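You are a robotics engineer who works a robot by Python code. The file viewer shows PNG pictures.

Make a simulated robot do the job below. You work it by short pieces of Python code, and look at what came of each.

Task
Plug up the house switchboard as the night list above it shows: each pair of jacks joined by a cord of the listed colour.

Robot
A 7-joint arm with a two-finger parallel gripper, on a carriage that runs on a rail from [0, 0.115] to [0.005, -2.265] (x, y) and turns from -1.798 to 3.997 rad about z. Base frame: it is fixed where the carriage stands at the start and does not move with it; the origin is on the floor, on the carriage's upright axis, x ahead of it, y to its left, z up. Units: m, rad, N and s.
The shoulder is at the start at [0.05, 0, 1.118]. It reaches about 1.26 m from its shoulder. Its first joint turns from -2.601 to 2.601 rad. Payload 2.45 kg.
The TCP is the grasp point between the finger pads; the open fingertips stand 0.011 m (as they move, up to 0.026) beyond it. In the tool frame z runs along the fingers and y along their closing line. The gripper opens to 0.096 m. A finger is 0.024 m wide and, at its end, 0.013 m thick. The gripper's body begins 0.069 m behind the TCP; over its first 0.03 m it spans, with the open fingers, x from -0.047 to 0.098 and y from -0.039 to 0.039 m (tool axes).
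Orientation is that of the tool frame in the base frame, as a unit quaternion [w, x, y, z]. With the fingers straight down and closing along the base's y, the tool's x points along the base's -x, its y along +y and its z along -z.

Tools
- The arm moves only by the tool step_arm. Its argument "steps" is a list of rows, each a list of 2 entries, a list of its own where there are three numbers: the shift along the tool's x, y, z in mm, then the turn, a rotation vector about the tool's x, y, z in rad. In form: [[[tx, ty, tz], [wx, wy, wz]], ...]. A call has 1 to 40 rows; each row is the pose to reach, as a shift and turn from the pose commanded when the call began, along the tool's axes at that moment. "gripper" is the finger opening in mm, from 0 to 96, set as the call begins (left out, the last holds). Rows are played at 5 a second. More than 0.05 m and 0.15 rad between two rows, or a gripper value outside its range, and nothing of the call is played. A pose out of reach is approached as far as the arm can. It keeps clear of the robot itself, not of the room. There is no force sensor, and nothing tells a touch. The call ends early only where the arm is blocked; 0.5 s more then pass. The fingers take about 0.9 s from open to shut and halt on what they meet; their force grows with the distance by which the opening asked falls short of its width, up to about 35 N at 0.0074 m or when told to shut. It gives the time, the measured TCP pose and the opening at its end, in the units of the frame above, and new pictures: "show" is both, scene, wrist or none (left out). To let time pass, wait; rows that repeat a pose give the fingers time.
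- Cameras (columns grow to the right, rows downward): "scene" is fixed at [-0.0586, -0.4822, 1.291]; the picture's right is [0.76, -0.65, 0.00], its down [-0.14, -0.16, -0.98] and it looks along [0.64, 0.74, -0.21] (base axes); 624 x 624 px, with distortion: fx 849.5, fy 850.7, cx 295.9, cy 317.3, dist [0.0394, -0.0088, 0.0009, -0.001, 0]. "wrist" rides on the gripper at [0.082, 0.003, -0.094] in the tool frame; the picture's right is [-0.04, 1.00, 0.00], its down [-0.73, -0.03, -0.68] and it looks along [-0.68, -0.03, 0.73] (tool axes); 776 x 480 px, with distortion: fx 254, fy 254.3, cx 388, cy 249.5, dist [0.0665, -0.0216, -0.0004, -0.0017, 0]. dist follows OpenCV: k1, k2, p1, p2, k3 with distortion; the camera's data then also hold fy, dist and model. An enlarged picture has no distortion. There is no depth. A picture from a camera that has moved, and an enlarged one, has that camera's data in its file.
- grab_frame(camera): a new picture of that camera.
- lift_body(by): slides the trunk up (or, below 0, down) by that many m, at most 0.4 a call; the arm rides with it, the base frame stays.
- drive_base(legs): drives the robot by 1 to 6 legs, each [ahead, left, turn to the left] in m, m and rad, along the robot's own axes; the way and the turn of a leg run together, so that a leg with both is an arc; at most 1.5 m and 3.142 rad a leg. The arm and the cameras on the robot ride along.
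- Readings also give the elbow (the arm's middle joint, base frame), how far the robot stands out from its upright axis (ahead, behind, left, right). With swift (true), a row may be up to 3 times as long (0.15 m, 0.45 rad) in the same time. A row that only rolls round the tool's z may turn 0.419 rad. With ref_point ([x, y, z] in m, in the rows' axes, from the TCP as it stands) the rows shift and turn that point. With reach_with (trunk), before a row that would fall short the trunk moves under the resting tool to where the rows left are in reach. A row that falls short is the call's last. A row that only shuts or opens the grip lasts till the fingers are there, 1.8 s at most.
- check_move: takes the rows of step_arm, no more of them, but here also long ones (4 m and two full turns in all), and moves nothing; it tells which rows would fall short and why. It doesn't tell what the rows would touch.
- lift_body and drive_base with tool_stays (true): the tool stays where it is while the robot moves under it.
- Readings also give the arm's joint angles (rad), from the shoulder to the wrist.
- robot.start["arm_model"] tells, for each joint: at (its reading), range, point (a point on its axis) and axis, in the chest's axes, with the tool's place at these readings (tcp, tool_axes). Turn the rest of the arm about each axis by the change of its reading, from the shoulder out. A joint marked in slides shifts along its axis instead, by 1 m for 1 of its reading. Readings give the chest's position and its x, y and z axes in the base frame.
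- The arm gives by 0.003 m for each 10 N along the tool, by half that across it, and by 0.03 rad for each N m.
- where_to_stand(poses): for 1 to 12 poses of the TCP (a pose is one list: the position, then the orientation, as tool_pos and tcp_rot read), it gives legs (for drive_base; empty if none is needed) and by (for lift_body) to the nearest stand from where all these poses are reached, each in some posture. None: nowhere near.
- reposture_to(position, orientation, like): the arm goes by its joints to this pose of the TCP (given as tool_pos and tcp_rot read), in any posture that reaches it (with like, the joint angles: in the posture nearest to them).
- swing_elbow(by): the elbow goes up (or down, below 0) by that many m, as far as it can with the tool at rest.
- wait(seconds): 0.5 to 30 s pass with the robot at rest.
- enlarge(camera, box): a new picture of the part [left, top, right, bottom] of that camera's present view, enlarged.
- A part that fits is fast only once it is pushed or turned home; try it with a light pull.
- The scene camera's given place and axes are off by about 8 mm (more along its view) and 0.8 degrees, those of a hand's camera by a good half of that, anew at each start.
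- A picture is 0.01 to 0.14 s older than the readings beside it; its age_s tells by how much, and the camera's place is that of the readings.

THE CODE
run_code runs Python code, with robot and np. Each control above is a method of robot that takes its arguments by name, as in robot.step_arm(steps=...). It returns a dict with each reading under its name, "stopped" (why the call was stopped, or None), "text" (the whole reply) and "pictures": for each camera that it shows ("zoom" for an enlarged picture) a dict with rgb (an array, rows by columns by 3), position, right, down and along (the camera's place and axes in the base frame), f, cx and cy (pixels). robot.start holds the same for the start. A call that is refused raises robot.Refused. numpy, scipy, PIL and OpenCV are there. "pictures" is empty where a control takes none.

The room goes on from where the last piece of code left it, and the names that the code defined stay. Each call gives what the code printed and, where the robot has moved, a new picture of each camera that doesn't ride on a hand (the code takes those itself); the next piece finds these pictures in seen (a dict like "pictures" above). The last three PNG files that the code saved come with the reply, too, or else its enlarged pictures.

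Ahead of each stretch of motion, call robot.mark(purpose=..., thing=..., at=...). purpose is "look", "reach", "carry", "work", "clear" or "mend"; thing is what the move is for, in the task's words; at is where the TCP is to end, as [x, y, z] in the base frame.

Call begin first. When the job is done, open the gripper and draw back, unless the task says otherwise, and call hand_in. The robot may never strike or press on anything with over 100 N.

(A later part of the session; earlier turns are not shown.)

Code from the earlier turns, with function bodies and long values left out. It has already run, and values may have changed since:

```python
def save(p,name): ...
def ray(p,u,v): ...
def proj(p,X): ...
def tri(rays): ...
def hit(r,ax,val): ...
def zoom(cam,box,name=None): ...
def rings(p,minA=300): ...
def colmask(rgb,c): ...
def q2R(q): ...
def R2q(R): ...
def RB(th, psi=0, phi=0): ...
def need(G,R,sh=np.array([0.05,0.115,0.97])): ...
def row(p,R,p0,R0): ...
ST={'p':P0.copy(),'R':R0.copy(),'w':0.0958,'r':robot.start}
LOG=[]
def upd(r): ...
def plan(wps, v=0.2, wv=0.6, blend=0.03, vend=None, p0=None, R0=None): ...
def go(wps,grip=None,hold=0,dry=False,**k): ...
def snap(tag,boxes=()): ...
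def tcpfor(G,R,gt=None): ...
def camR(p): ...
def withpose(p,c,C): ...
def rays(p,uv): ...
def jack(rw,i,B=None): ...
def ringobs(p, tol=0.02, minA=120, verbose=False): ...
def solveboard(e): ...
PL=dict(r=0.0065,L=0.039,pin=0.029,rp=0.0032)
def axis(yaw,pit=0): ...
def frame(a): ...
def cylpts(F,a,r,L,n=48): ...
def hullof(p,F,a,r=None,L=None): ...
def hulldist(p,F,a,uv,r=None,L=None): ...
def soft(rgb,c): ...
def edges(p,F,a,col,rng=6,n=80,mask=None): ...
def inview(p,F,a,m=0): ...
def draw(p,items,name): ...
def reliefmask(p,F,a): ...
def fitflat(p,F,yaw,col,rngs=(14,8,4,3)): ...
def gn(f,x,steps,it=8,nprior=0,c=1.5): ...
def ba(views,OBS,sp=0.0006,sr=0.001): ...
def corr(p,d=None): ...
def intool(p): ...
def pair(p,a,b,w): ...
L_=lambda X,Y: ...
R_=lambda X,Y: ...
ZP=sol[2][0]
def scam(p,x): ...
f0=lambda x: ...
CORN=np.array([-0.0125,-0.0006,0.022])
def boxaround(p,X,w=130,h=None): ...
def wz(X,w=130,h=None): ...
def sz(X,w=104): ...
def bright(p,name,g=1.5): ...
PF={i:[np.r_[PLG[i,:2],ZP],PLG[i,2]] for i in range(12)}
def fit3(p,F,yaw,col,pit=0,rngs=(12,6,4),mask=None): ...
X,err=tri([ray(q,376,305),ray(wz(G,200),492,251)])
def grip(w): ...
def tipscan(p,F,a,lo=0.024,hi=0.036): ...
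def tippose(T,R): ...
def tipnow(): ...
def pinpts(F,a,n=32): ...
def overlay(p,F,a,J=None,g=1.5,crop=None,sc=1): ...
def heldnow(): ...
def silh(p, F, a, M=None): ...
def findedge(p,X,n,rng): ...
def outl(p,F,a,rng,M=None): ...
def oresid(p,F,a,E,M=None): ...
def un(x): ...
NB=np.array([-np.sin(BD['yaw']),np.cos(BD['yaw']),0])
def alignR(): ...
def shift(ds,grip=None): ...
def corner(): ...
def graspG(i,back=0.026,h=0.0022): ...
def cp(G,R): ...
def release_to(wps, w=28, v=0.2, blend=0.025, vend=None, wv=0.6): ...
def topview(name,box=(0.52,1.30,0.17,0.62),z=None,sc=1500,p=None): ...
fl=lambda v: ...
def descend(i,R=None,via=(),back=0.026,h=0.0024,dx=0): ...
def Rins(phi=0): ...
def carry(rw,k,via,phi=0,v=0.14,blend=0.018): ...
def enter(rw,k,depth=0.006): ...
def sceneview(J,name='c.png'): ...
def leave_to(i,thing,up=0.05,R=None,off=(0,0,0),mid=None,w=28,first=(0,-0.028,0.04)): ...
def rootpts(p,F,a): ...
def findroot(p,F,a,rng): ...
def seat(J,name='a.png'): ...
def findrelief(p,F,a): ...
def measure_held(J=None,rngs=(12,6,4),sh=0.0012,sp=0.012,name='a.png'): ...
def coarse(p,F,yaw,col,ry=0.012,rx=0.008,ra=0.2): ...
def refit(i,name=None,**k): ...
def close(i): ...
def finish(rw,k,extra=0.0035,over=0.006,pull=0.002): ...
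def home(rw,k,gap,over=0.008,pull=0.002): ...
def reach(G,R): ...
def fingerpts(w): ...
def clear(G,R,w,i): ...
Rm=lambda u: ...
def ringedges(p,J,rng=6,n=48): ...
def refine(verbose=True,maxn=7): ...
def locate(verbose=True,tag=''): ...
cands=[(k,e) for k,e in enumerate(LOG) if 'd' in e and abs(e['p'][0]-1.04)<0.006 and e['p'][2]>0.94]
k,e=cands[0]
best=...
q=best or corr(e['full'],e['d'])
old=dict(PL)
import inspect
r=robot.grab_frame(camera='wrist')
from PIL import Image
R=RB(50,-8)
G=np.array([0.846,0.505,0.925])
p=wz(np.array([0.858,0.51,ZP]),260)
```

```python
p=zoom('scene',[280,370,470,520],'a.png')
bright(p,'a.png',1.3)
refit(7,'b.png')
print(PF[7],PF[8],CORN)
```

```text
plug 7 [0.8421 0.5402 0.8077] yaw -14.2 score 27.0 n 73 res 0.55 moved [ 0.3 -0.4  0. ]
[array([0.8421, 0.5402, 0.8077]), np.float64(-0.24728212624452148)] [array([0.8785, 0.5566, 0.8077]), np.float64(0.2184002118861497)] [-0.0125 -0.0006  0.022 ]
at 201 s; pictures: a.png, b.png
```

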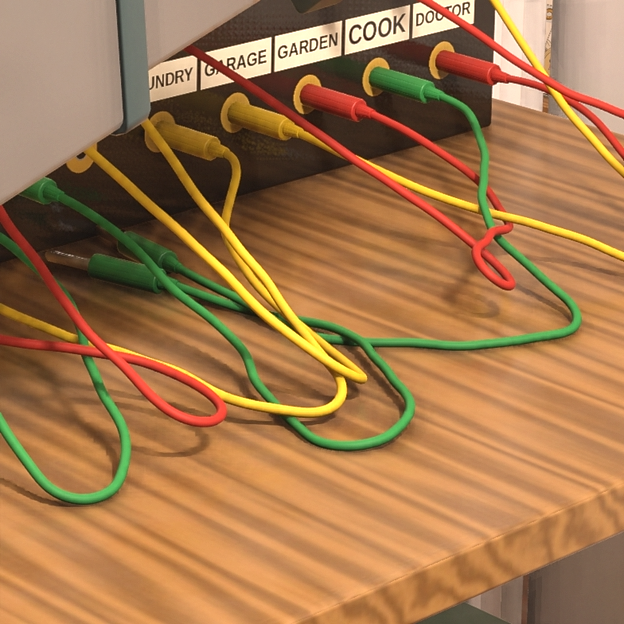

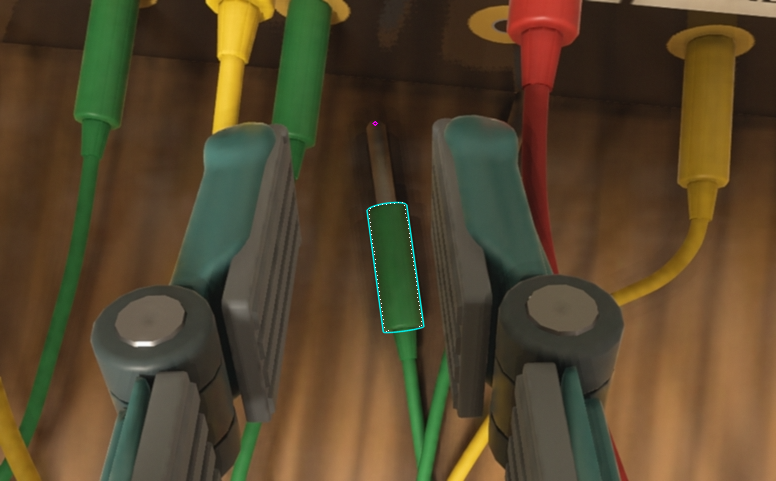

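```python
p=zoom('scene',[305,425,410,490],'a.png');bright(p,'a.png',1.5)
for back in(0.0,0.005,0.010,0.015,0.020,0.026):
  for psi in(-14,-7,0):
    for w,dx in((0.018,-0.001),(0.020,-0.002),(0.024,-0.004)):
        G=graspG(7,back,0.0012)+[dx,0,0];R=RB(50,psi)
        c7=np.min([clear(G+[0,0,u],R,w,7) for u in(0,0.003,0.006,0.01)],0);c8=np.min([clear(G+[0,0,u],R,w,8) for u in(0,0.003,0.006,0.01)],0)
        print(back,psi,w,c7,c8)
```

```text
0.0 -14 0.018 [3.5 1.5] [28.3  1.4]
0.0 -14 0.02 [5.4 1.5] [30.2  1.4]
0.0 -14 0.024 [9.4 1.6] [33.9  1.6]
0.0 -7 0.018 [3.6 0.6] [30.6  1.5]
0.0 -7 0.02 [5.6 0.6] [32.5  1.5]
0.0 -7 0.024 [9.6 0.7] [36.4  1.6]
0.0 0 0.018 [ 3.7 -0.5] [32.8  1.9]
0.0 0 0.02 [ 5.7 -0.5] [34.7  1.9]
0.0 0 0.024 [ 9.7 -0.5] [38.6  1.9]
0.005 -14 0.018 [3.5 1.5] [27.1 -0.5]
0.005 -14 0.02 [5.4 1.5] [29.1 -0.4]
0.005 -14 0.024 [9.4 1.6] [32.9 -0.3]
0.005 -7 0.018 [2.9 0.6] [29.1 -0.5]
0.005 -7 0.02 [4.9 0.6] [31.1 -0.4]
0.005 -7 0.024 [8.9 0.7] [35.  -0.4]
0.005 0 0.018 [ 2.5 -0.5] [30.9 -0.2]
0.005 0 0.02 [ 4.5 -0.5] [32.8 -0.2]
0.005 0 0.024 [ 8.5 -0.5] [36.8 -0.2]
0.01 -14 0.018 [3.5 1.5] [26.3 -2.3]
0.01 -14 0.02 [5.4 1.5] [28.3 -2.3]
0.01 -14 0.024 [9.4 1.6] [32.2 -2.1]
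0.01 -7 0.018 [2.6 0.6] [27.9 -2.4]
0.01 -7 0.02 [4.5 0.6] [29.8 -2.4]
0.01 -7 0.024 [8.4 0.7] [33.8 -2.3]
0.01 0 0.018 [ 1.5 -0.5] [29.2 -2.2]
0.01 0 0.02 [ 3.4 -0.5] [31.2 -2.2]
0.01 0 0.024 [ 7.3 -0.5] [35.2 -2.2]
0.015 -14 0.018 [3.5 1.5] [25.5 -4.2]
0.015 -14 0.02 [5.4 1.5] [27.4 -4.1]
0.015 -14 0.024 [9.4 1.6] [31.2 -4. ]
0.015 -7 0.018 [2.6 0.6] [26.9 -4.1]
0.015 -7 0.02 [4.5 0.6] [28.9 -4.1]
0.015 -7 0.024 [8.4 0.7] [32.9 -4. ]
0.015 0 0.018 [ 1.5 -0.5] [27.8 -3.1]
0.015 0 0.02 [ 3.4 -0.5] [29.8 -3.1]
0.015 0 0.024 [ 7.2 -0.5] [33.8 -3.1]
0.02 -14 0.018 [3.5 1.5] [24.4 -4.3]
0.02 -14 0.02 [5.4 1.5] [26.4 -4.3]
0.02 -14 0.024 [9.4 1.6] [30.3 -4.5]
0.02 -7 0.018 [2.6 0.6] [26.1 -3.8]
0.02 -7 0.02 [4.5 0.6] [28.1 -3.9]
0.02 -7 0.024 [8.4 0.7] [32. -4.]
0.02 0 0.018 [ 1.5 -0.5] [26.6 -3.6]
0.02 0 0.02 [ 3.4 -0.5] [28.6 -3.6]
0.02 0 0.024 [ 7.2 -0.5] [32.6 -3.6]
0.026 -14 0.018 [3.5 1.5] [23.7 -3.8]
0.026 -14 0.02 [5.4 1.5] [25.6 -3.8]
0.026 -14 0.024 [9.4 1.6] [29.6 -4. ]
0.026 -7 0.018 [2.6 0.6] [24.8 -4.2]
0.026 -7 0.02 [4.5 0.6] [26.8 -4.2]
0.026 -7 0.024 [8.4 0.7] [30.8 -4.1]
0.026 0 0.018 [ 1.5 -0.5] [25.1 -4.3]
0.026 0 0.02 [ 3.4 -0.5] [27.1 -4.3]
0.026 0 0.024 [ 7.2 -0.5] [31.1 -4.3]
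at 201 s; pictures: a.png
```

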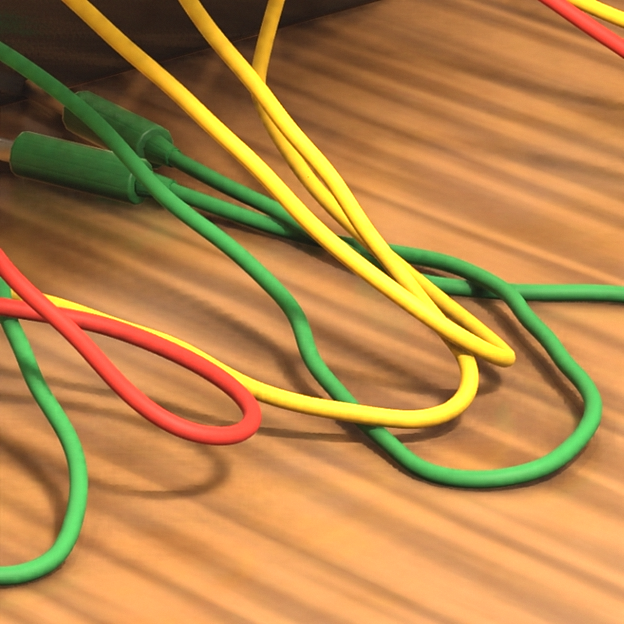

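```python
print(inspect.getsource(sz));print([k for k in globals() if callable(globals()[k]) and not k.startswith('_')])
PF[8][0]=np.array([0.8775,0.5566,0.8077])
for back in(0.018,0.021,0.024,0.027):
  for psi in(0,6,12.5):
    for w,dx in((0.020,0.0025),):
        G=graspG(8,back,0.0012)+[dx,0,0];R=RB(50,psi)
        c7=np.min([clear(G+[0,0,u],R,w,7) for u in(0,0.003,0.006,0.01)],0);c8=np.min([clear(G+[0,0,u],R,w,8) for u in(0,0.003,0.006,0.01)],0)
        print(back,psi,w,c7,c8)
p=sz(np.array([0.97,0.45,0.81]),190);bright(p,'a.png',1.3);SZ=p
```

```text
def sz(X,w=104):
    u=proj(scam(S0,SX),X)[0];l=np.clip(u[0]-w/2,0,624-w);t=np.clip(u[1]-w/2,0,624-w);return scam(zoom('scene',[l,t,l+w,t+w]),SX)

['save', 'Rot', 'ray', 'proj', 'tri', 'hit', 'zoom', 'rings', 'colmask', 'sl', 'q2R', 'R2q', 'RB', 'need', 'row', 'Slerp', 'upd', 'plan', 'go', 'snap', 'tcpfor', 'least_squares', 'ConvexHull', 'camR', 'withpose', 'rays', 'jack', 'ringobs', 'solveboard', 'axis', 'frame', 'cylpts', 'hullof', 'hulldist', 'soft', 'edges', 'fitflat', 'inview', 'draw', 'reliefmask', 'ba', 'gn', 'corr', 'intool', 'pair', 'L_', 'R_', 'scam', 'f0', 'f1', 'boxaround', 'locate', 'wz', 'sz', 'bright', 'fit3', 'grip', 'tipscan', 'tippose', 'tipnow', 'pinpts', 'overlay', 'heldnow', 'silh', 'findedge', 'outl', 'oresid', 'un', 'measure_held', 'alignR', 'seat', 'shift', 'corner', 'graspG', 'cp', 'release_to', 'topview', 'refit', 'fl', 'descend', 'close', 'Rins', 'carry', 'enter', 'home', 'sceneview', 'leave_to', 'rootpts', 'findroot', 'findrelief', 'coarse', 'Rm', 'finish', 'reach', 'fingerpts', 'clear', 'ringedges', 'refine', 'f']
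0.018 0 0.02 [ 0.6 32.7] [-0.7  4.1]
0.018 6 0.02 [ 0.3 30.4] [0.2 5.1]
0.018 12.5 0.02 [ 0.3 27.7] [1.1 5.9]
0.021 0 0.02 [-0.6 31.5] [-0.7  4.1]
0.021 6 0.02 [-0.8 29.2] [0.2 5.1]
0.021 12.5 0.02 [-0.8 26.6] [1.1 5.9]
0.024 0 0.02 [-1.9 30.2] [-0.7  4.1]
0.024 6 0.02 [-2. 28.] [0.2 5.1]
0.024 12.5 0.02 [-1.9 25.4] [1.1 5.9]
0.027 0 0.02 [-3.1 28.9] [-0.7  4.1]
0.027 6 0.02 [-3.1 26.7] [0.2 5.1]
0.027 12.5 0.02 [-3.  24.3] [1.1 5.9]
at 201 s; pictures: a.png
```

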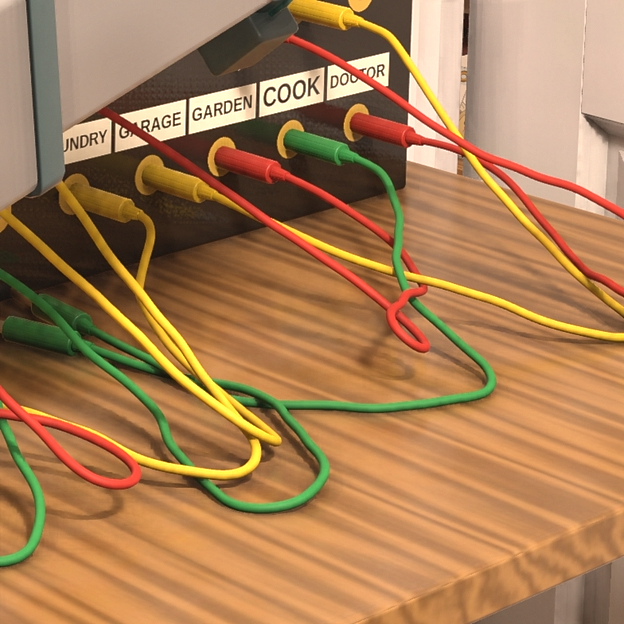

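```python
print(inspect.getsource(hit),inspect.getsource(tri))
pts=[(360,160,.850),(385,175,.848),(400,215,.84),(398,270,.83),(412,302,.82),(450,340,.81),(488,375,.804),(485,395,.804),(400,406,.804),(300,406,.804),(240,400,.804),(160,365,.807),(95,330,.807)]
X=np.array([np.ravel(hit(SZ,(u,v),z)) for u,v,z in pts]);print(X,np.linalg.norm(np.diff(X,axis=0),axis=1).sum())
pts=[(100,350,.807),(160,372,.804),(230,385,.806),(275,403,.809),(325,470,.804),(300,503,.804),(240,505,.804),(200,480,.804),(165,440,.81)]
X=np.array([np.ravel(hit(SZ,(u,v),z)) for u,v,z in pts]);print(X,np.linalg.norm(np.diff(X,axis=0),axis=1).sum())
```

```text
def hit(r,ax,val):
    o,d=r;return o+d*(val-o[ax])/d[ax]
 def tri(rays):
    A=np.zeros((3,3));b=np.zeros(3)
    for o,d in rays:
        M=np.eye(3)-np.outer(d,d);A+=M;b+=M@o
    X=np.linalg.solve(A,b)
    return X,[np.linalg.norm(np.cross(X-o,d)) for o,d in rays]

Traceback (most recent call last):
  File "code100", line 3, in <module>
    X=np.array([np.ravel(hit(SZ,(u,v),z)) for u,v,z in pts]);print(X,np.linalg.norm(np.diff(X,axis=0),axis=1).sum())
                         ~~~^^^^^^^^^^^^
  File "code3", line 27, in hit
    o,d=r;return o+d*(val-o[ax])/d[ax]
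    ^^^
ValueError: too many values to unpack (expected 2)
at 201 s; pictures: none, as the robot has not moved
```

```python
def bp(p,u,v,z):
    d=p['along']+p['right']*(u-p['cx'])/p['f']+p['down']*(v-p['cy'])/p['f'];return p['position']+d*(z-p['position'][2])/d[2]
pts=[(360,160,.850),(385,175,.848),(400,215,.84),(398,270,.83),(412,302,.82),(450,340,.81),(488,375,.804),(485,395,.804),(400,406,.804),(300,406,.804),(240,400,.804),(160,365,.807),(95,330,.807)]
X=np.array([bp(SZ,u,v,z) for u,v,z in pts]);print(X,np.linalg.norm(np.diff(X,axis=0),axis=1).sum())
pts=[(100,350,.807),(160,372,.804),(230,385,.806),(275,403,.809),(325,470,.804),(300,503,.804),(240,505,.804),(200,480,.804),(165,440,.81)]
X=np.array([bp(SZ,u,v,z) for u,v,z in pts]);print(X,np.linalg.norm(np.diff(X,axis=0),axis=1).sum())
```

```text
[[1.0962 0.5327 0.85  ]
 [1.0898 0.5085 0.848 ]
 [1.0597 0.4711 0.84  ]
 [1.0116 0.43   0.83  ]
 [1.0013 0.4112 0.82  ]
 [0.9943 0.3799 0.81  ]
 [0.983  0.3462 0.804 ]
 [0.9607 0.3298 0.804 ]
 [0.9185 0.3464 0.804 ]
 [0.8822 0.3768 0.804 ]
 [0.866  0.4004 0.804 ]
 [0.8641 0.453  0.807 ]
 [0.8739 0.5103 0.807 ]] 0.4909366459661324
[[0.856  0.4873 0.807 ]
 [0.863  0.4518 0.804 ]
 [0.8728 0.4138 0.806 ]
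 [0.8664 0.3782 0.809 ]
 [0.8335 0.3162 0.804 ]
 [0.7979 0.2981 0.804 ]
 [0.7764 0.3133 0.804 ]
 [0.7826 0.3439 0.804 ]
 [0.7929 0.3767 0.81  ]] 0.3146995832064322
at 201 s; pictures: none, as the robot has not moved
```

```python
R=RB(50,6);G=np.array([0.866,0.497,0.848])
robot.mark(purpose='reach',thing='green cord plug',at=fl(cp(G,R)[0]))
go([cp([0.855,0.475,0.893],RB(50,-2)),cp(G,R)],grip=20,v=0.08,vend=0.1,blend=0.012)
locate();save(ST['full'],'a.png')
refit(8,'b.png');refit(7)
p=wz(np.array([0.865,0.52,ZP]),260);bright(p,'c.png',1.6)
```

```text
t 202.8 tcp [0.865  0.4861 0.8692] w 0.0196 J [-0.26  1.61  0.18  0.18  0.83 -1.32  1.84] chest [-0.0, 0.1112, 0.9803] stopped None
  err mm [-0.675  -2.0675 -2.5169] rot [0.0023 0.004  0.002 ] rows 8
 loc ['B3', 'B7', 'B8'] d [ 0.9  0.9 -0.5  0.2 -1.9  2. ] rms 0.54 tcp [0.8665 0.4876 0.8706] corner [0.8667 0.4965 0.8469]
 refine [('B4', 31), ('B3', 35), ('B5', 39), ('B2', 32), ('B6', 37), ('B1', 38), ('B7', 37)] r 11.2 res 0.31 tip moved [ 0.09 -0.05  0.02]
 plug 8 [0.8784 0.5559 0.8077] yaw 10.4 score 27.0 n 72 res 1.07 moved [ 0.9 -0.7  0. ]
 plug 7 [0.844  0.5397 0.8077] yaw 13.5 score 18.0 n 45 res 2.71 moved [ 2.  -0.5  0. ]
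at 203 s; pictures: scene, a.png, b.png, c.png
```

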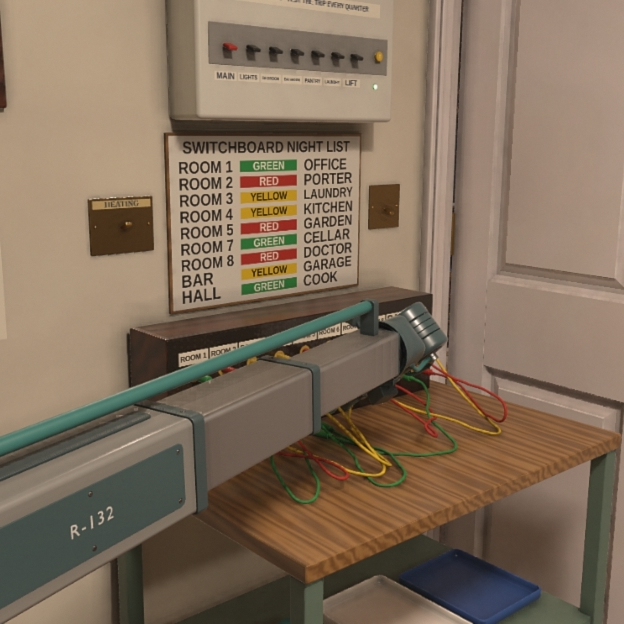

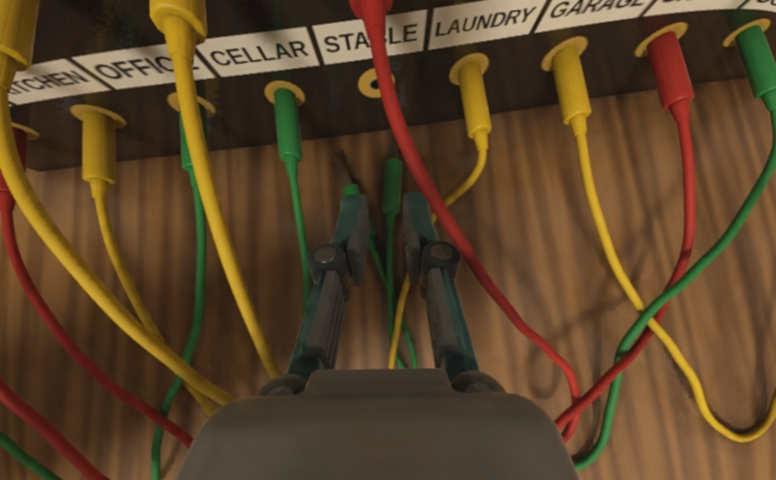

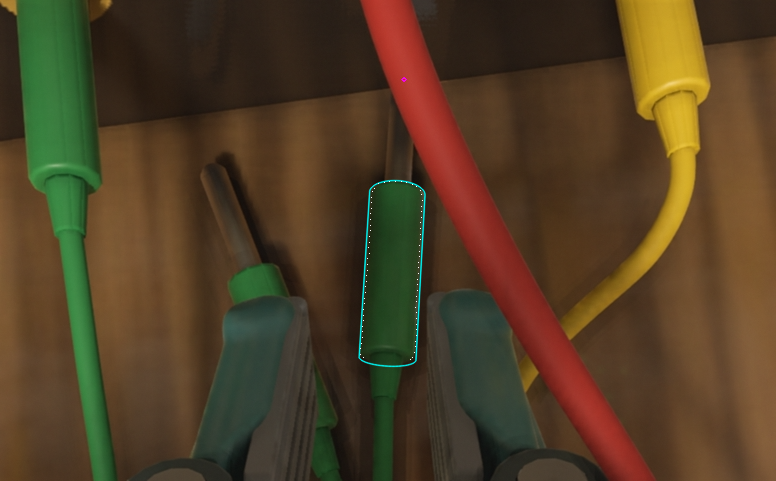

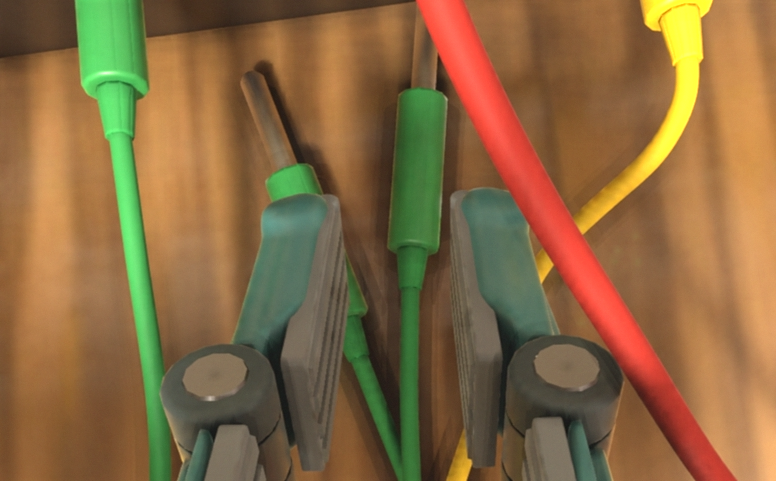

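```python
PF[7]=[np.array([0.8421,0.5402,ZP]),np.radians(-14.2)]
R=RB(50,8)
for back in(0.018,0.020,0.022,0.024):
    G=graspG(8,back,0.0012)+[0.002,0,0]
    print(back,G,np.min([clear(G+[0,0,u],R,0.0196,7) for u in(0,0.003,0.006,0.01)],0),np.min([clear(G+[0,0,u],R,0.0196,8) for u in(0,0.003,0.006,0.01)],0))
G8=graspG(8,0.021,0.0012)+[0.0017,0,0]
robot.mark(purpose='reach',thing='green cord plug',at=fl(cp(G8,R)[0]))
go([cp(G8+[0,0,0.0135],R)],v=0.06,vend=0.06)
locate();print(corner()-G8);save(ST['full'],'a.png')
p=wz(np.array([0.868,0.545,ZP]),200);bright(p,'c.png',1.7);refit(8,'b.png')
```

```text
0.018 [0.8771 0.5382 0.8024] [ 1.1 30.1] [1.1 5. ]
0.02 [0.8767 0.5362 0.8024] [ 0.4 29.3] [1.1 5. ]
0.022 [0.8764 0.5343 0.8024] [-0.3 28.6] [1.1 5. ]
0.024 [0.876  0.5323 0.8024] [-1.  27.8] [1.1 5. ]
t 204.5 tcp [0.8742 0.5237 0.8381] w 0.0196 J [-0.3   1.57  0.19  0.19  0.82 -1.23  1.87] chest [-0.0, 0.1112, 0.9803] stopped None
  err mm [-1.4332 -2.7484 -1.5388] rot [-0.0049  0.0014 -0.0067] rows 6
 loc ['B3', 'B4'] d [-0.5  0.3 -0.3  0.  -0.2  0.3] rms 0.45 tcp [0.8762 0.5252 0.8392] corner [0.8768 0.534  0.8155]
 refine [('B4', 28), ('B5', 38), ('B3', 37), ('B6', 37), ('B2', 35), ('B7', 38), ('B1', 18)] r 11.2 res 0.32 tip moved [-0.06  0.15 -0.02]
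[ 0.0006 -0.0012  0.013 ]
 plug 8 [0.8778 0.5562 0.8077] yaw 9.1 score 8.4 n 26 res 0.67 moved [-0.6  0.3  0. ]
at 204 s; pictures: scene, a.png, c.png, b.png
```

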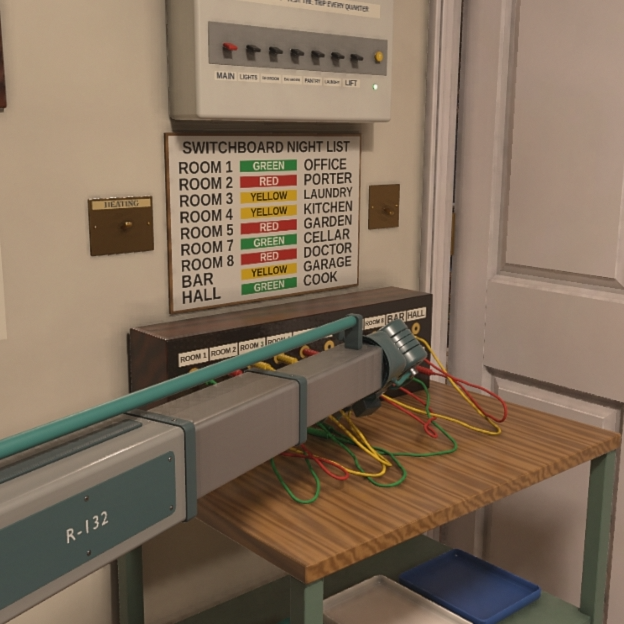

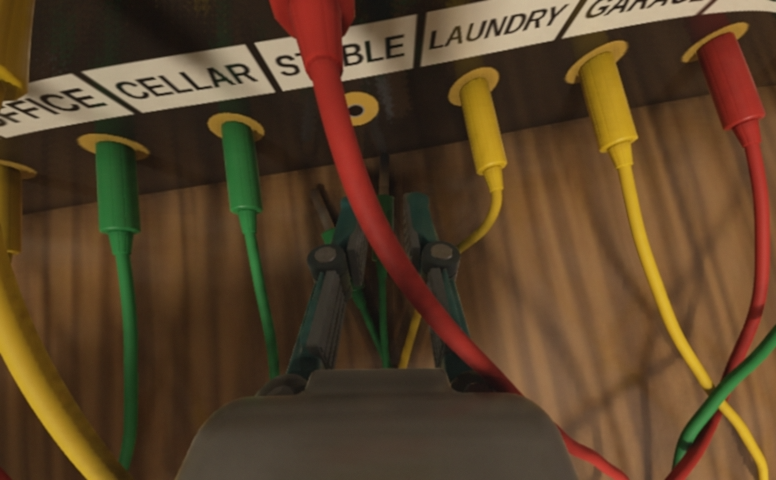

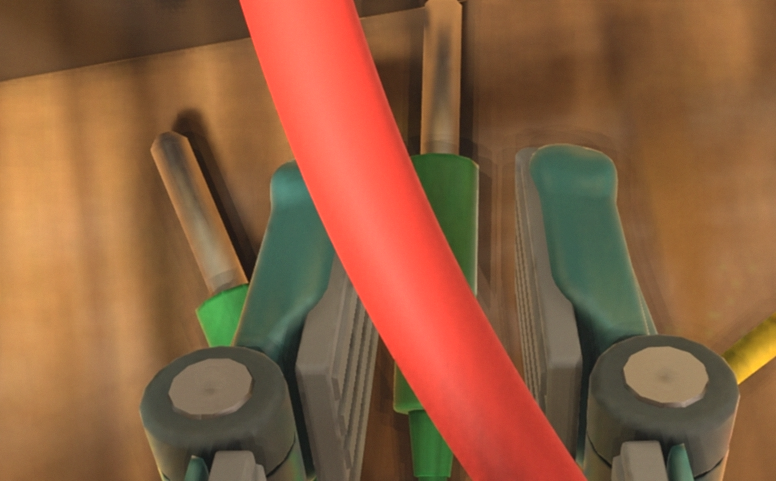

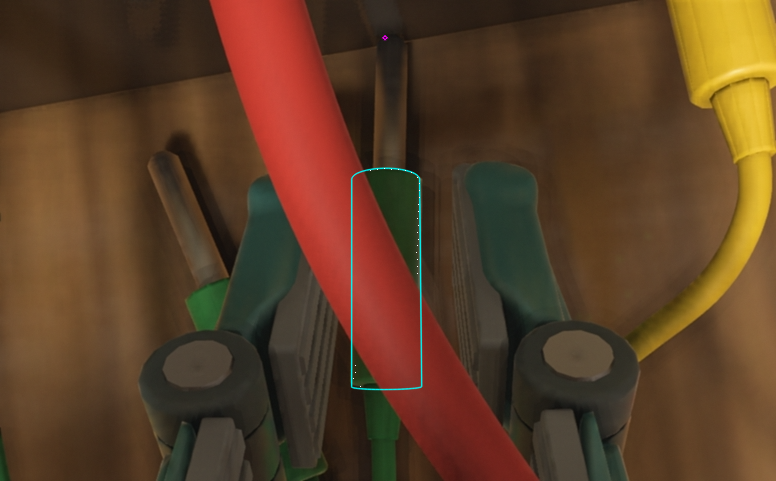

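```python
PF[8]=[np.array([0.8781,0.556,ZP]),np.radians(9.8)]
c=corner();G=graspG(8,0.026,0.0012)+[0.0015,0,0];d=G-c;print(d)
robot.mark(purpose='reach',thing='green cord plug',at=fl(cp(G,ST['R'])[0]))
shift([[-0.0003,0.001,-0.005],[-0.0003,0.001,-0.010],[-0.0005,0,d[2]],d])
locate();print(corner()-G,ST['w']);save(ST['full'],'a.png')
p=wz(np.array([0.868,0.54,ZP]),200);bright(p,'c.png',1.7)
```

```text
[-0.0017 -0.0037 -0.013 ]
t 205.6 tcp [0.873  0.5216 0.8265] w 0.0196 J [-0.3   1.55  0.19  0.19  0.83 -1.23  1.85] chest [-0.0001, 0.1112, 0.9803] stopped None
 loc ['B3'] d [ 1.5  0.6 -0.4  0.1 -0.4 -0.4] rms 0.31 tcp [0.875  0.5228 0.8269] corner [0.8756 0.5316 0.8031]
 refine [('B4', 19), ('B5', 38), ('B3', 36), ('B6', 37), ('B2', 36), ('B7', 38)] r 11.2 res 0.39 tip moved [-0.41  0.73 -0.72]
[-0.      0.0019 -0.0001] 0.0196
at 206 s; pictures: scene, a.png, c.png
```

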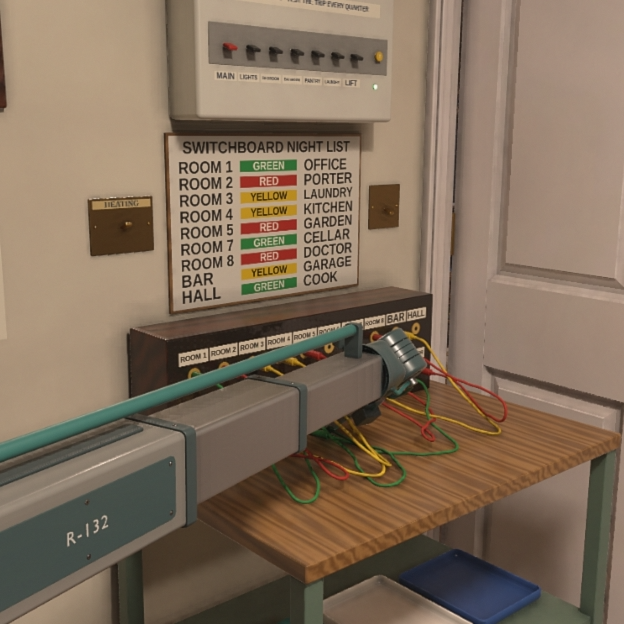

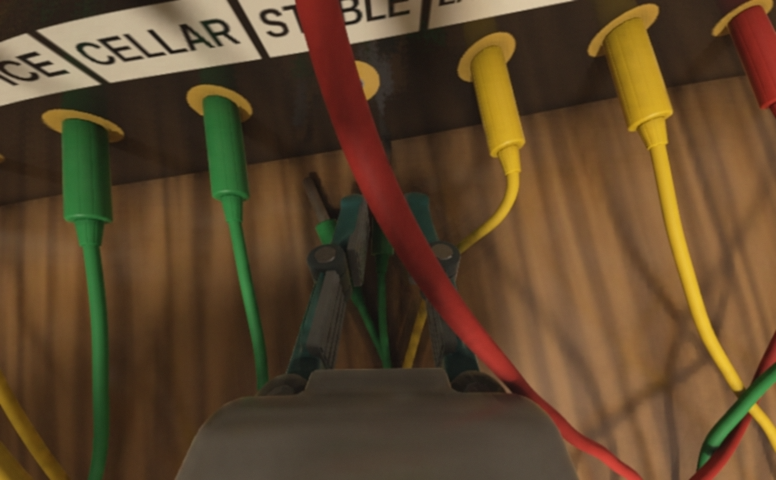

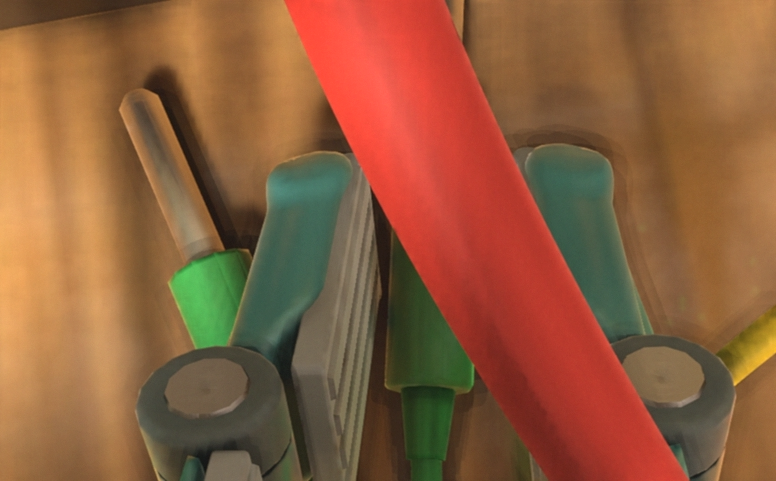

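```python
close(8);print(ST['w'])
p=wz(np.array([0.868,0.54,ZP]),200);bright(p,'c.png',1.7)
J=jack('T',9)
for phi in(33,35,37,39,41):
    R=Rins(phi);print(phi,robot.check_move(steps=[row(*tippose(J-NB*0.02+[0,0,0.03],R),ST['p'],ST['R']),row(*tippose(J+NB*(PL['pin']+0.008),R),ST['p'],ST['R'])])['text'][:200])
```

```text
t 206.8 tcp [0.874  0.5218 0.8268] w 0.0128 J [-0.3   1.55  0.19  0.19  0.83 -1.23  1.85] chest [-0.0, 0.1112, 0.9803] stopped None
 F in hand [ 7.6 -0.6 37.3] [0.6421 0.     0.7666]
0.0128
33 every row is in reach
35 every row is in reach
37 every row is in reach
39 every row is in reach
41 every row is in reach
at 207 s; pictures: scene, c.png
```

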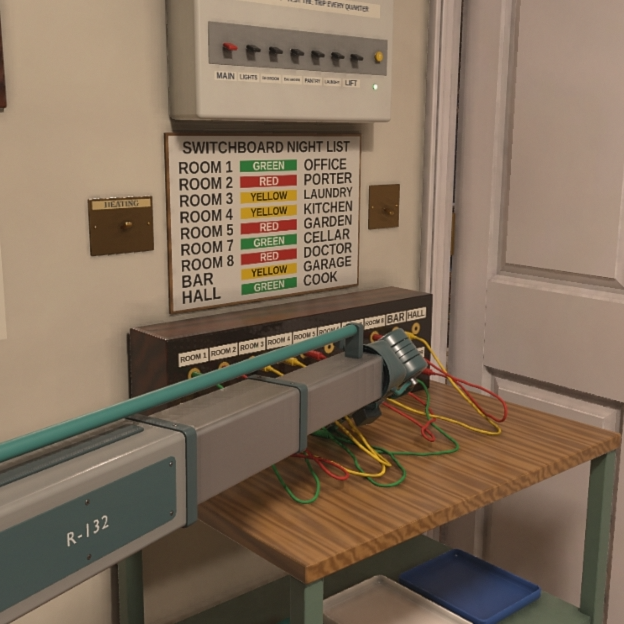

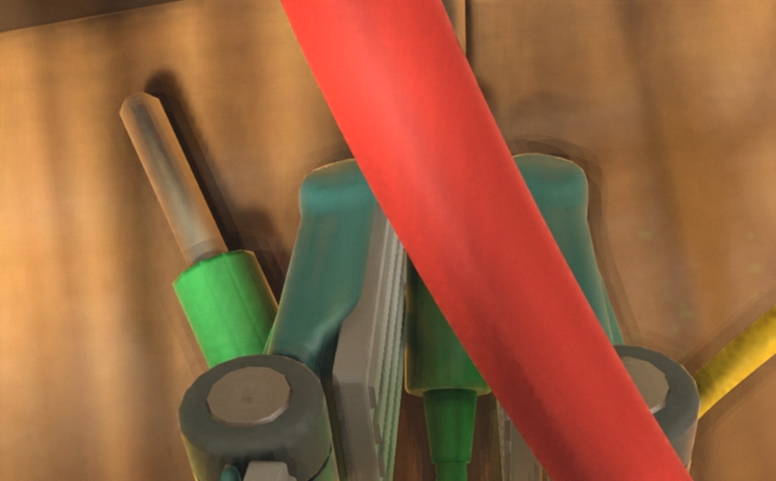

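```python
J=jack('T',9)
robot.mark(purpose='carry',thing='green cord plug to HALL',at=fl(tippose(J-NB*0.010,Rins(36))[0]))
go([cp([0.867,0.505,0.835],RB(50,7)),cp([0.850,0.470,0.890],RB(50,0)),cp([0.848,0.478,0.955],RB(50,0)),cp([0.90,0.488,0.967],RB(50,0,8)),cp([1.06,0.490,0.965],RB(50,0,28))],v=0.12,blend=0.015,vend=0.12)
locate();save(ST['full'],'a.png')
p=sz(np.array([0.97,0.45,0.84]),200);bright(p,'b.png',1.3)
```

```text
t 211.0 tcp [1.0474 0.4794 0.9866] w 0.0128 J [-0.22  1.71  0.25  0.25  0.83 -1.18  1.44] chest [-0.0, 0.1112, 0.9803] stopped None
  err mm [-1.9954 -1.7819  0.3776] rot [-0.0039 -0.0048 -0.0009] rows 18
 loc ['B4', 'B7', 'B8', 'T5', 'T6', 'T7', 'T9'] d [ 0.3  1.6 -0.3  0.   0.8 -0. ] rms 0.3 tcp [1.0491 0.481  0.9878] corner [1.0598 0.4897 0.9666]
 refine [('T7', 38), ('T8', 39), ('T6', 48), ('T9', 48), ('B7', 35), ('B8', 38), ('T5', 48)] r 11.24 res 0.2 tip moved [-0.04  0.12 -0.1 ]
at 211 s; pictures: scene, a.png, b.png
```

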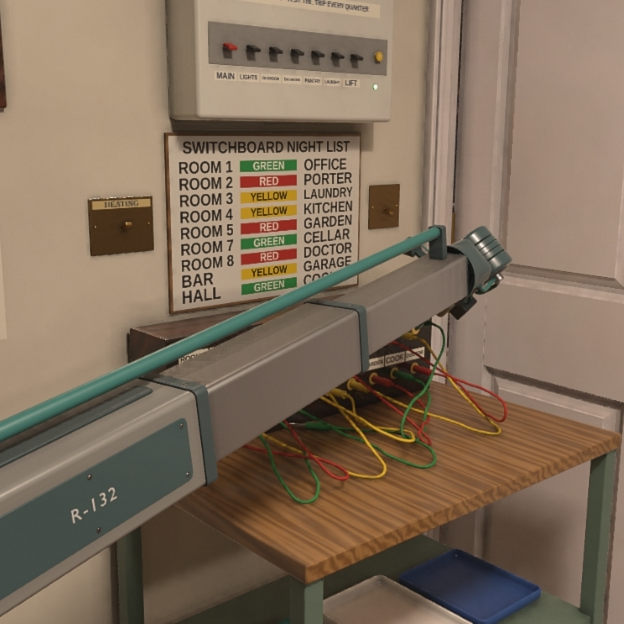

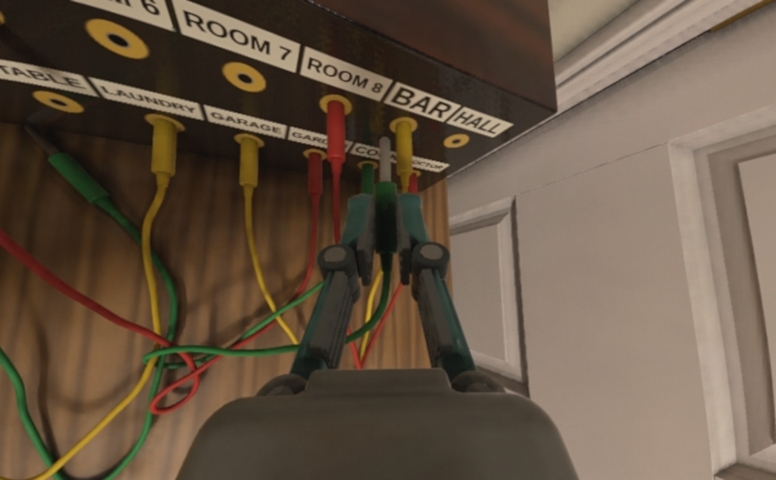

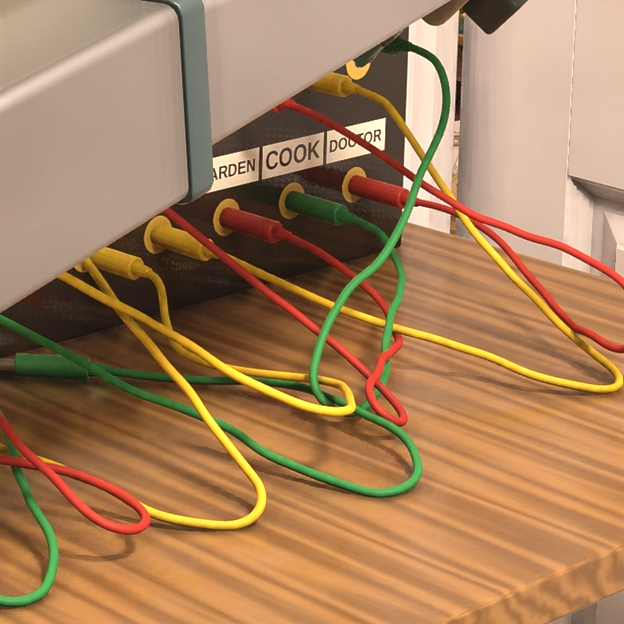

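```python
J=jack('T',9);R=Rins(36)
carry('T',9,[tippose(J+[-0.025,-0.035,0.038],Rins(34)),tippose(J+[0,-0.025,0.008],R)],phi=36,v=0.1,blend=0.012)
save(ST['full'],'c.png')
p=sz(np.array([1.0,0.45,0.84]),200);bright(p,'b.png',1.3)
```

```text
t 213.4 tcp [1.1417 0.51   0.9421] w 0.0128 J [-0.23  1.64  0.29  0.29  0.87 -1.05  1.28] chest [-0.0, 0.1112, 0.9803] stopped None
  err mm [-0.6522 -3.533  -1.6455] rot [ 0.0025  0.0052 -0.001 ] rows 8
 loc ['B7', 'B9', 'T9'] d [-0.5  1.3 -0.1 -0.1 -0.6  0.9] rms 0.25 tcp [1.1428 0.5119 0.9426] corner [1.1561 0.5207 0.9231]
 refine [('T9', 48), ('T8', 38), ('B9', 38), ('B8', 22), ('T7', 20), ('B7', 35)] r 11.21 res 0.22 tip moved [-0.01 -0.    0.09]
 held d [ -0.1   0.6  -1.    7.7 -17.4] {'tip': (5, 0.3), 'pin': (15, 0.0), 'front': (7, 0.5), 'side': (6, 1.5)} relief 3 root 0.36 0.3 F [ 6.9 -0.5 38.7] a [0.6287 0.0077 0.7776]
 tip-J mm [  1.79 -11.05  -2.38] axis [ 0.0156  0.9998 -0.0076]
at 213 s; pictures: scene, a.png, c.png, b.png
```

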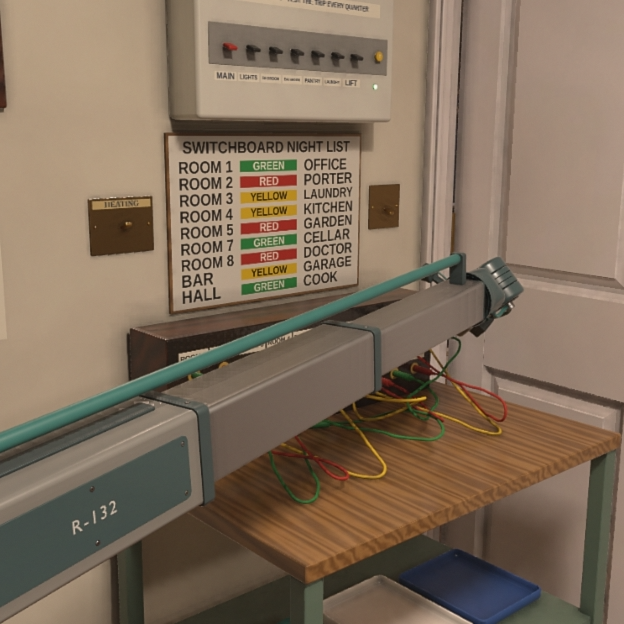

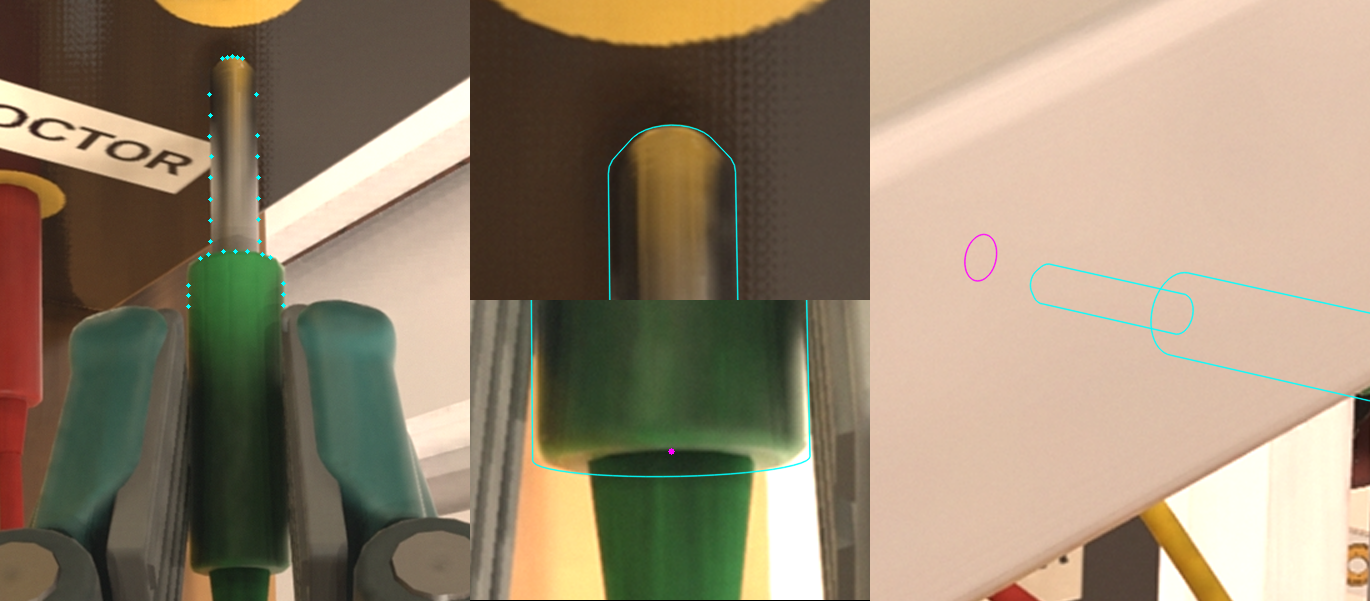

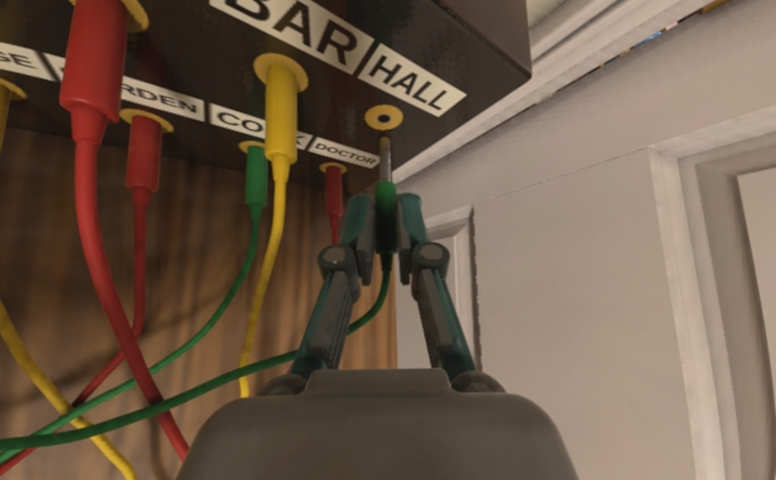

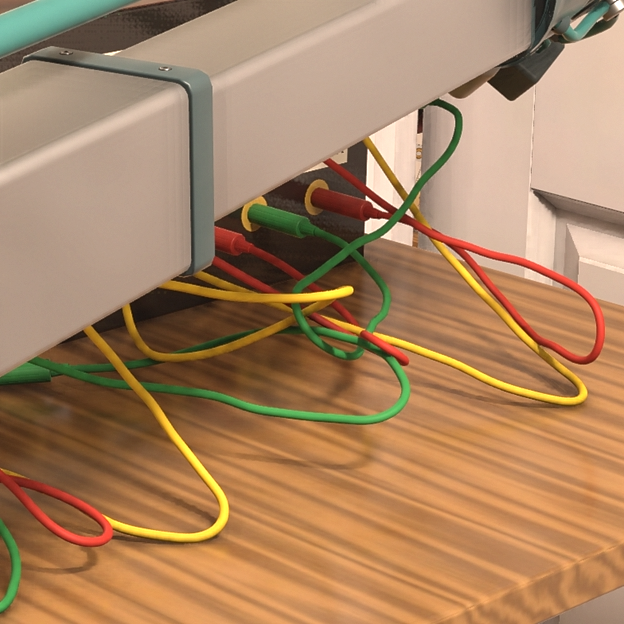

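```python
ok,gap=enter('T',9)
if ok: print(home('T',9,gap))
save(ST['full'],'a.png')
p=sz(np.array([1.0,0.45,0.84]),200);bright(p,'c.png',1.3)
```

```text
t 214.7 tcp [1.1403 0.526  0.9445] w 0.0128 J [-0.24  1.64  0.29  0.29  0.88 -1.05  1.28] chest [-0.0, 0.1112, 0.9803] stopped None
 loc ['B7', 'B9', 'T7', 'T9'] d [ 0.7  0.6 -0.4 -0.  -0.4 -0.3] rms 0.23 tcp [1.1422 0.5286 0.9448] corner [1.1554 0.5378 0.9253]
 refine [('T9', 44), ('T8', 38), ('B9', 38), ('B8', 21), ('T7', 37), ('B7', 32)] r 11.2 res 0.26 tip moved [-0.04 -0.13  0.25]
 body front - J mm [  0.04 -23.09   0.31] slip in hand [-0.08  0.14] res 0.58
 entered 0.023089316509633532
t 215.9 tcp [1.1388 0.5501 0.9441] w 0.0128 J [-0.26  1.64  0.3   0.3   0.85 -1.03  1.3 ] chest [0.0002, 0.1105, 0.9819] stopped None
 body front - J mm [ 0.4   0.35 -0.22] slip in hand [-0.08  0.12] res 0.37
t 216.7 tcp [1.1387 0.5501 0.9438] w 0.0128 J [-0.26  1.64  0.29  0.29  0.86 -1.03  1.3 ] chest [0.0, 0.1115, 0.9818] stopped None
 body front - J mm [ 0.33  0.32 -0.2 ] slip in hand [-0.08  0.12] res 0.43
 holds
True
at 217 s; pictures: scene, b.png, a.png, c.png
```

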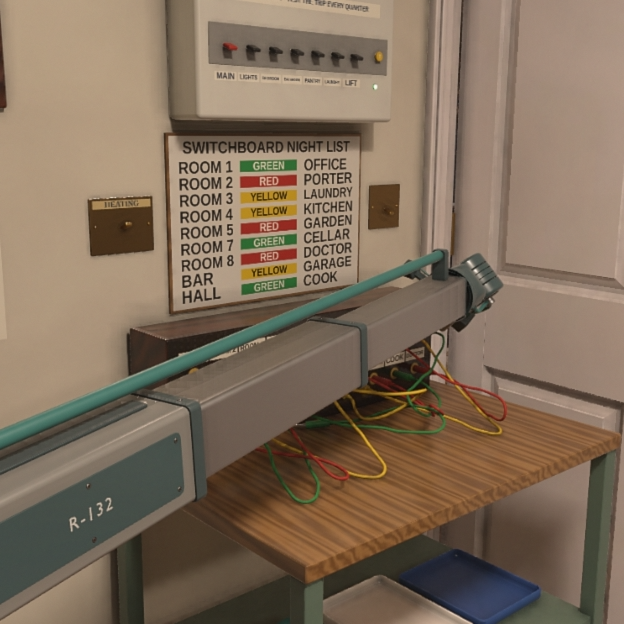

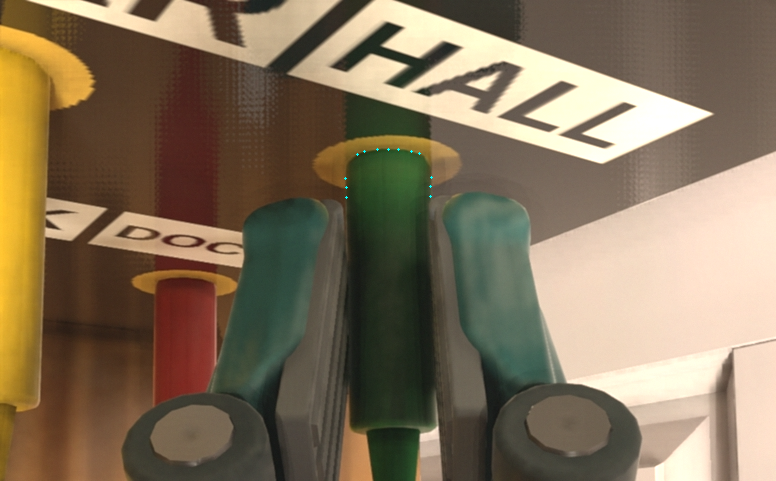

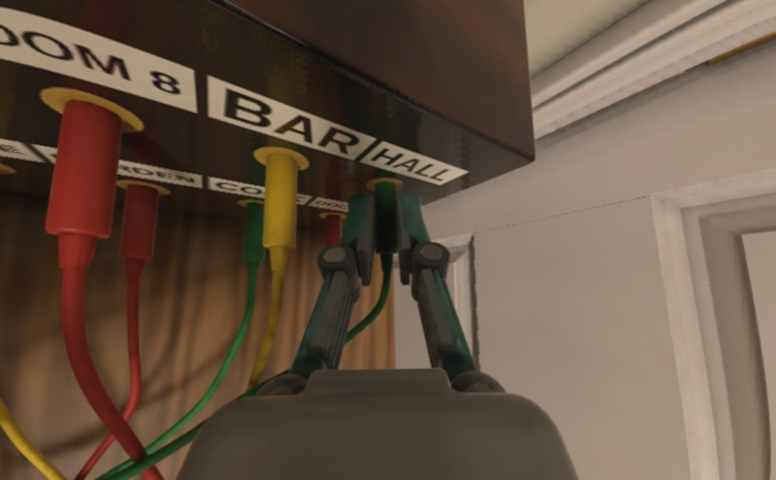

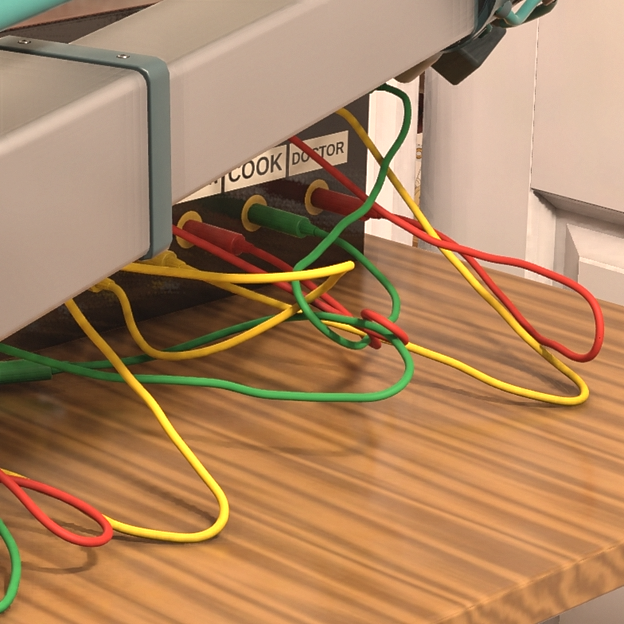

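```python
c=corner();R=RB(50,-15);G=np.array([0.915,0.505,0.962])
robot.mark(purpose='clear',thing='green cord plug in HALL',at=fl(cp(G,R)[0]))
up=ST['R']@np.array([0.766,0,-0.643])
release_to([cp(c+up*0.028+[0,-0.028,0],ST['R']),cp(c+[-0.05,-0.05,0.055],RB(50,0,28)),cp([1.0,0.505,0.972],RB(50,-6,8)),cp(G,R)],w=26,v=0.16,blend=0.018,vend=0.15)
locate();save(ST['full'],'a.png')
p=sz(np.array([0.92,0.46,0.84]),200);bright(p,'c.png',1.3)
p=wz(np.array([0.88,0.51,ZP]),300);bright(p,'b.png',1.5)
```

```text
t 220.3 tcp [0.9155 0.4923 0.9844] w 0.0255 J [-0.24  1.72  0.24  0.24  0.89 -1.69  1.67] chest [-0.0003, 0.1115, 0.9818] stopped None
 loc ['B3', 'B4', 'B5', 'B6', 'B7', 'T1', 'T4', 'T5', 'T6', 'T7'] d [ 0.8  1.9  0.2  0.7 -1.  -1.2] rms 0.44 tcp [0.9167 0.4938 0.986 ] corner [0.9137 0.5023 0.9624]
 refine [('T4', 37), ('T5', 48), ('T3', 38), ('T6', 48), ('B4', 48), ('B5', 39), ('B3', 36)] r 11.22 res 0.19 tip moved [-0.07 -0.05  0.16]
at 220 s; pictures: scene, a.png, c.png, b.png
```

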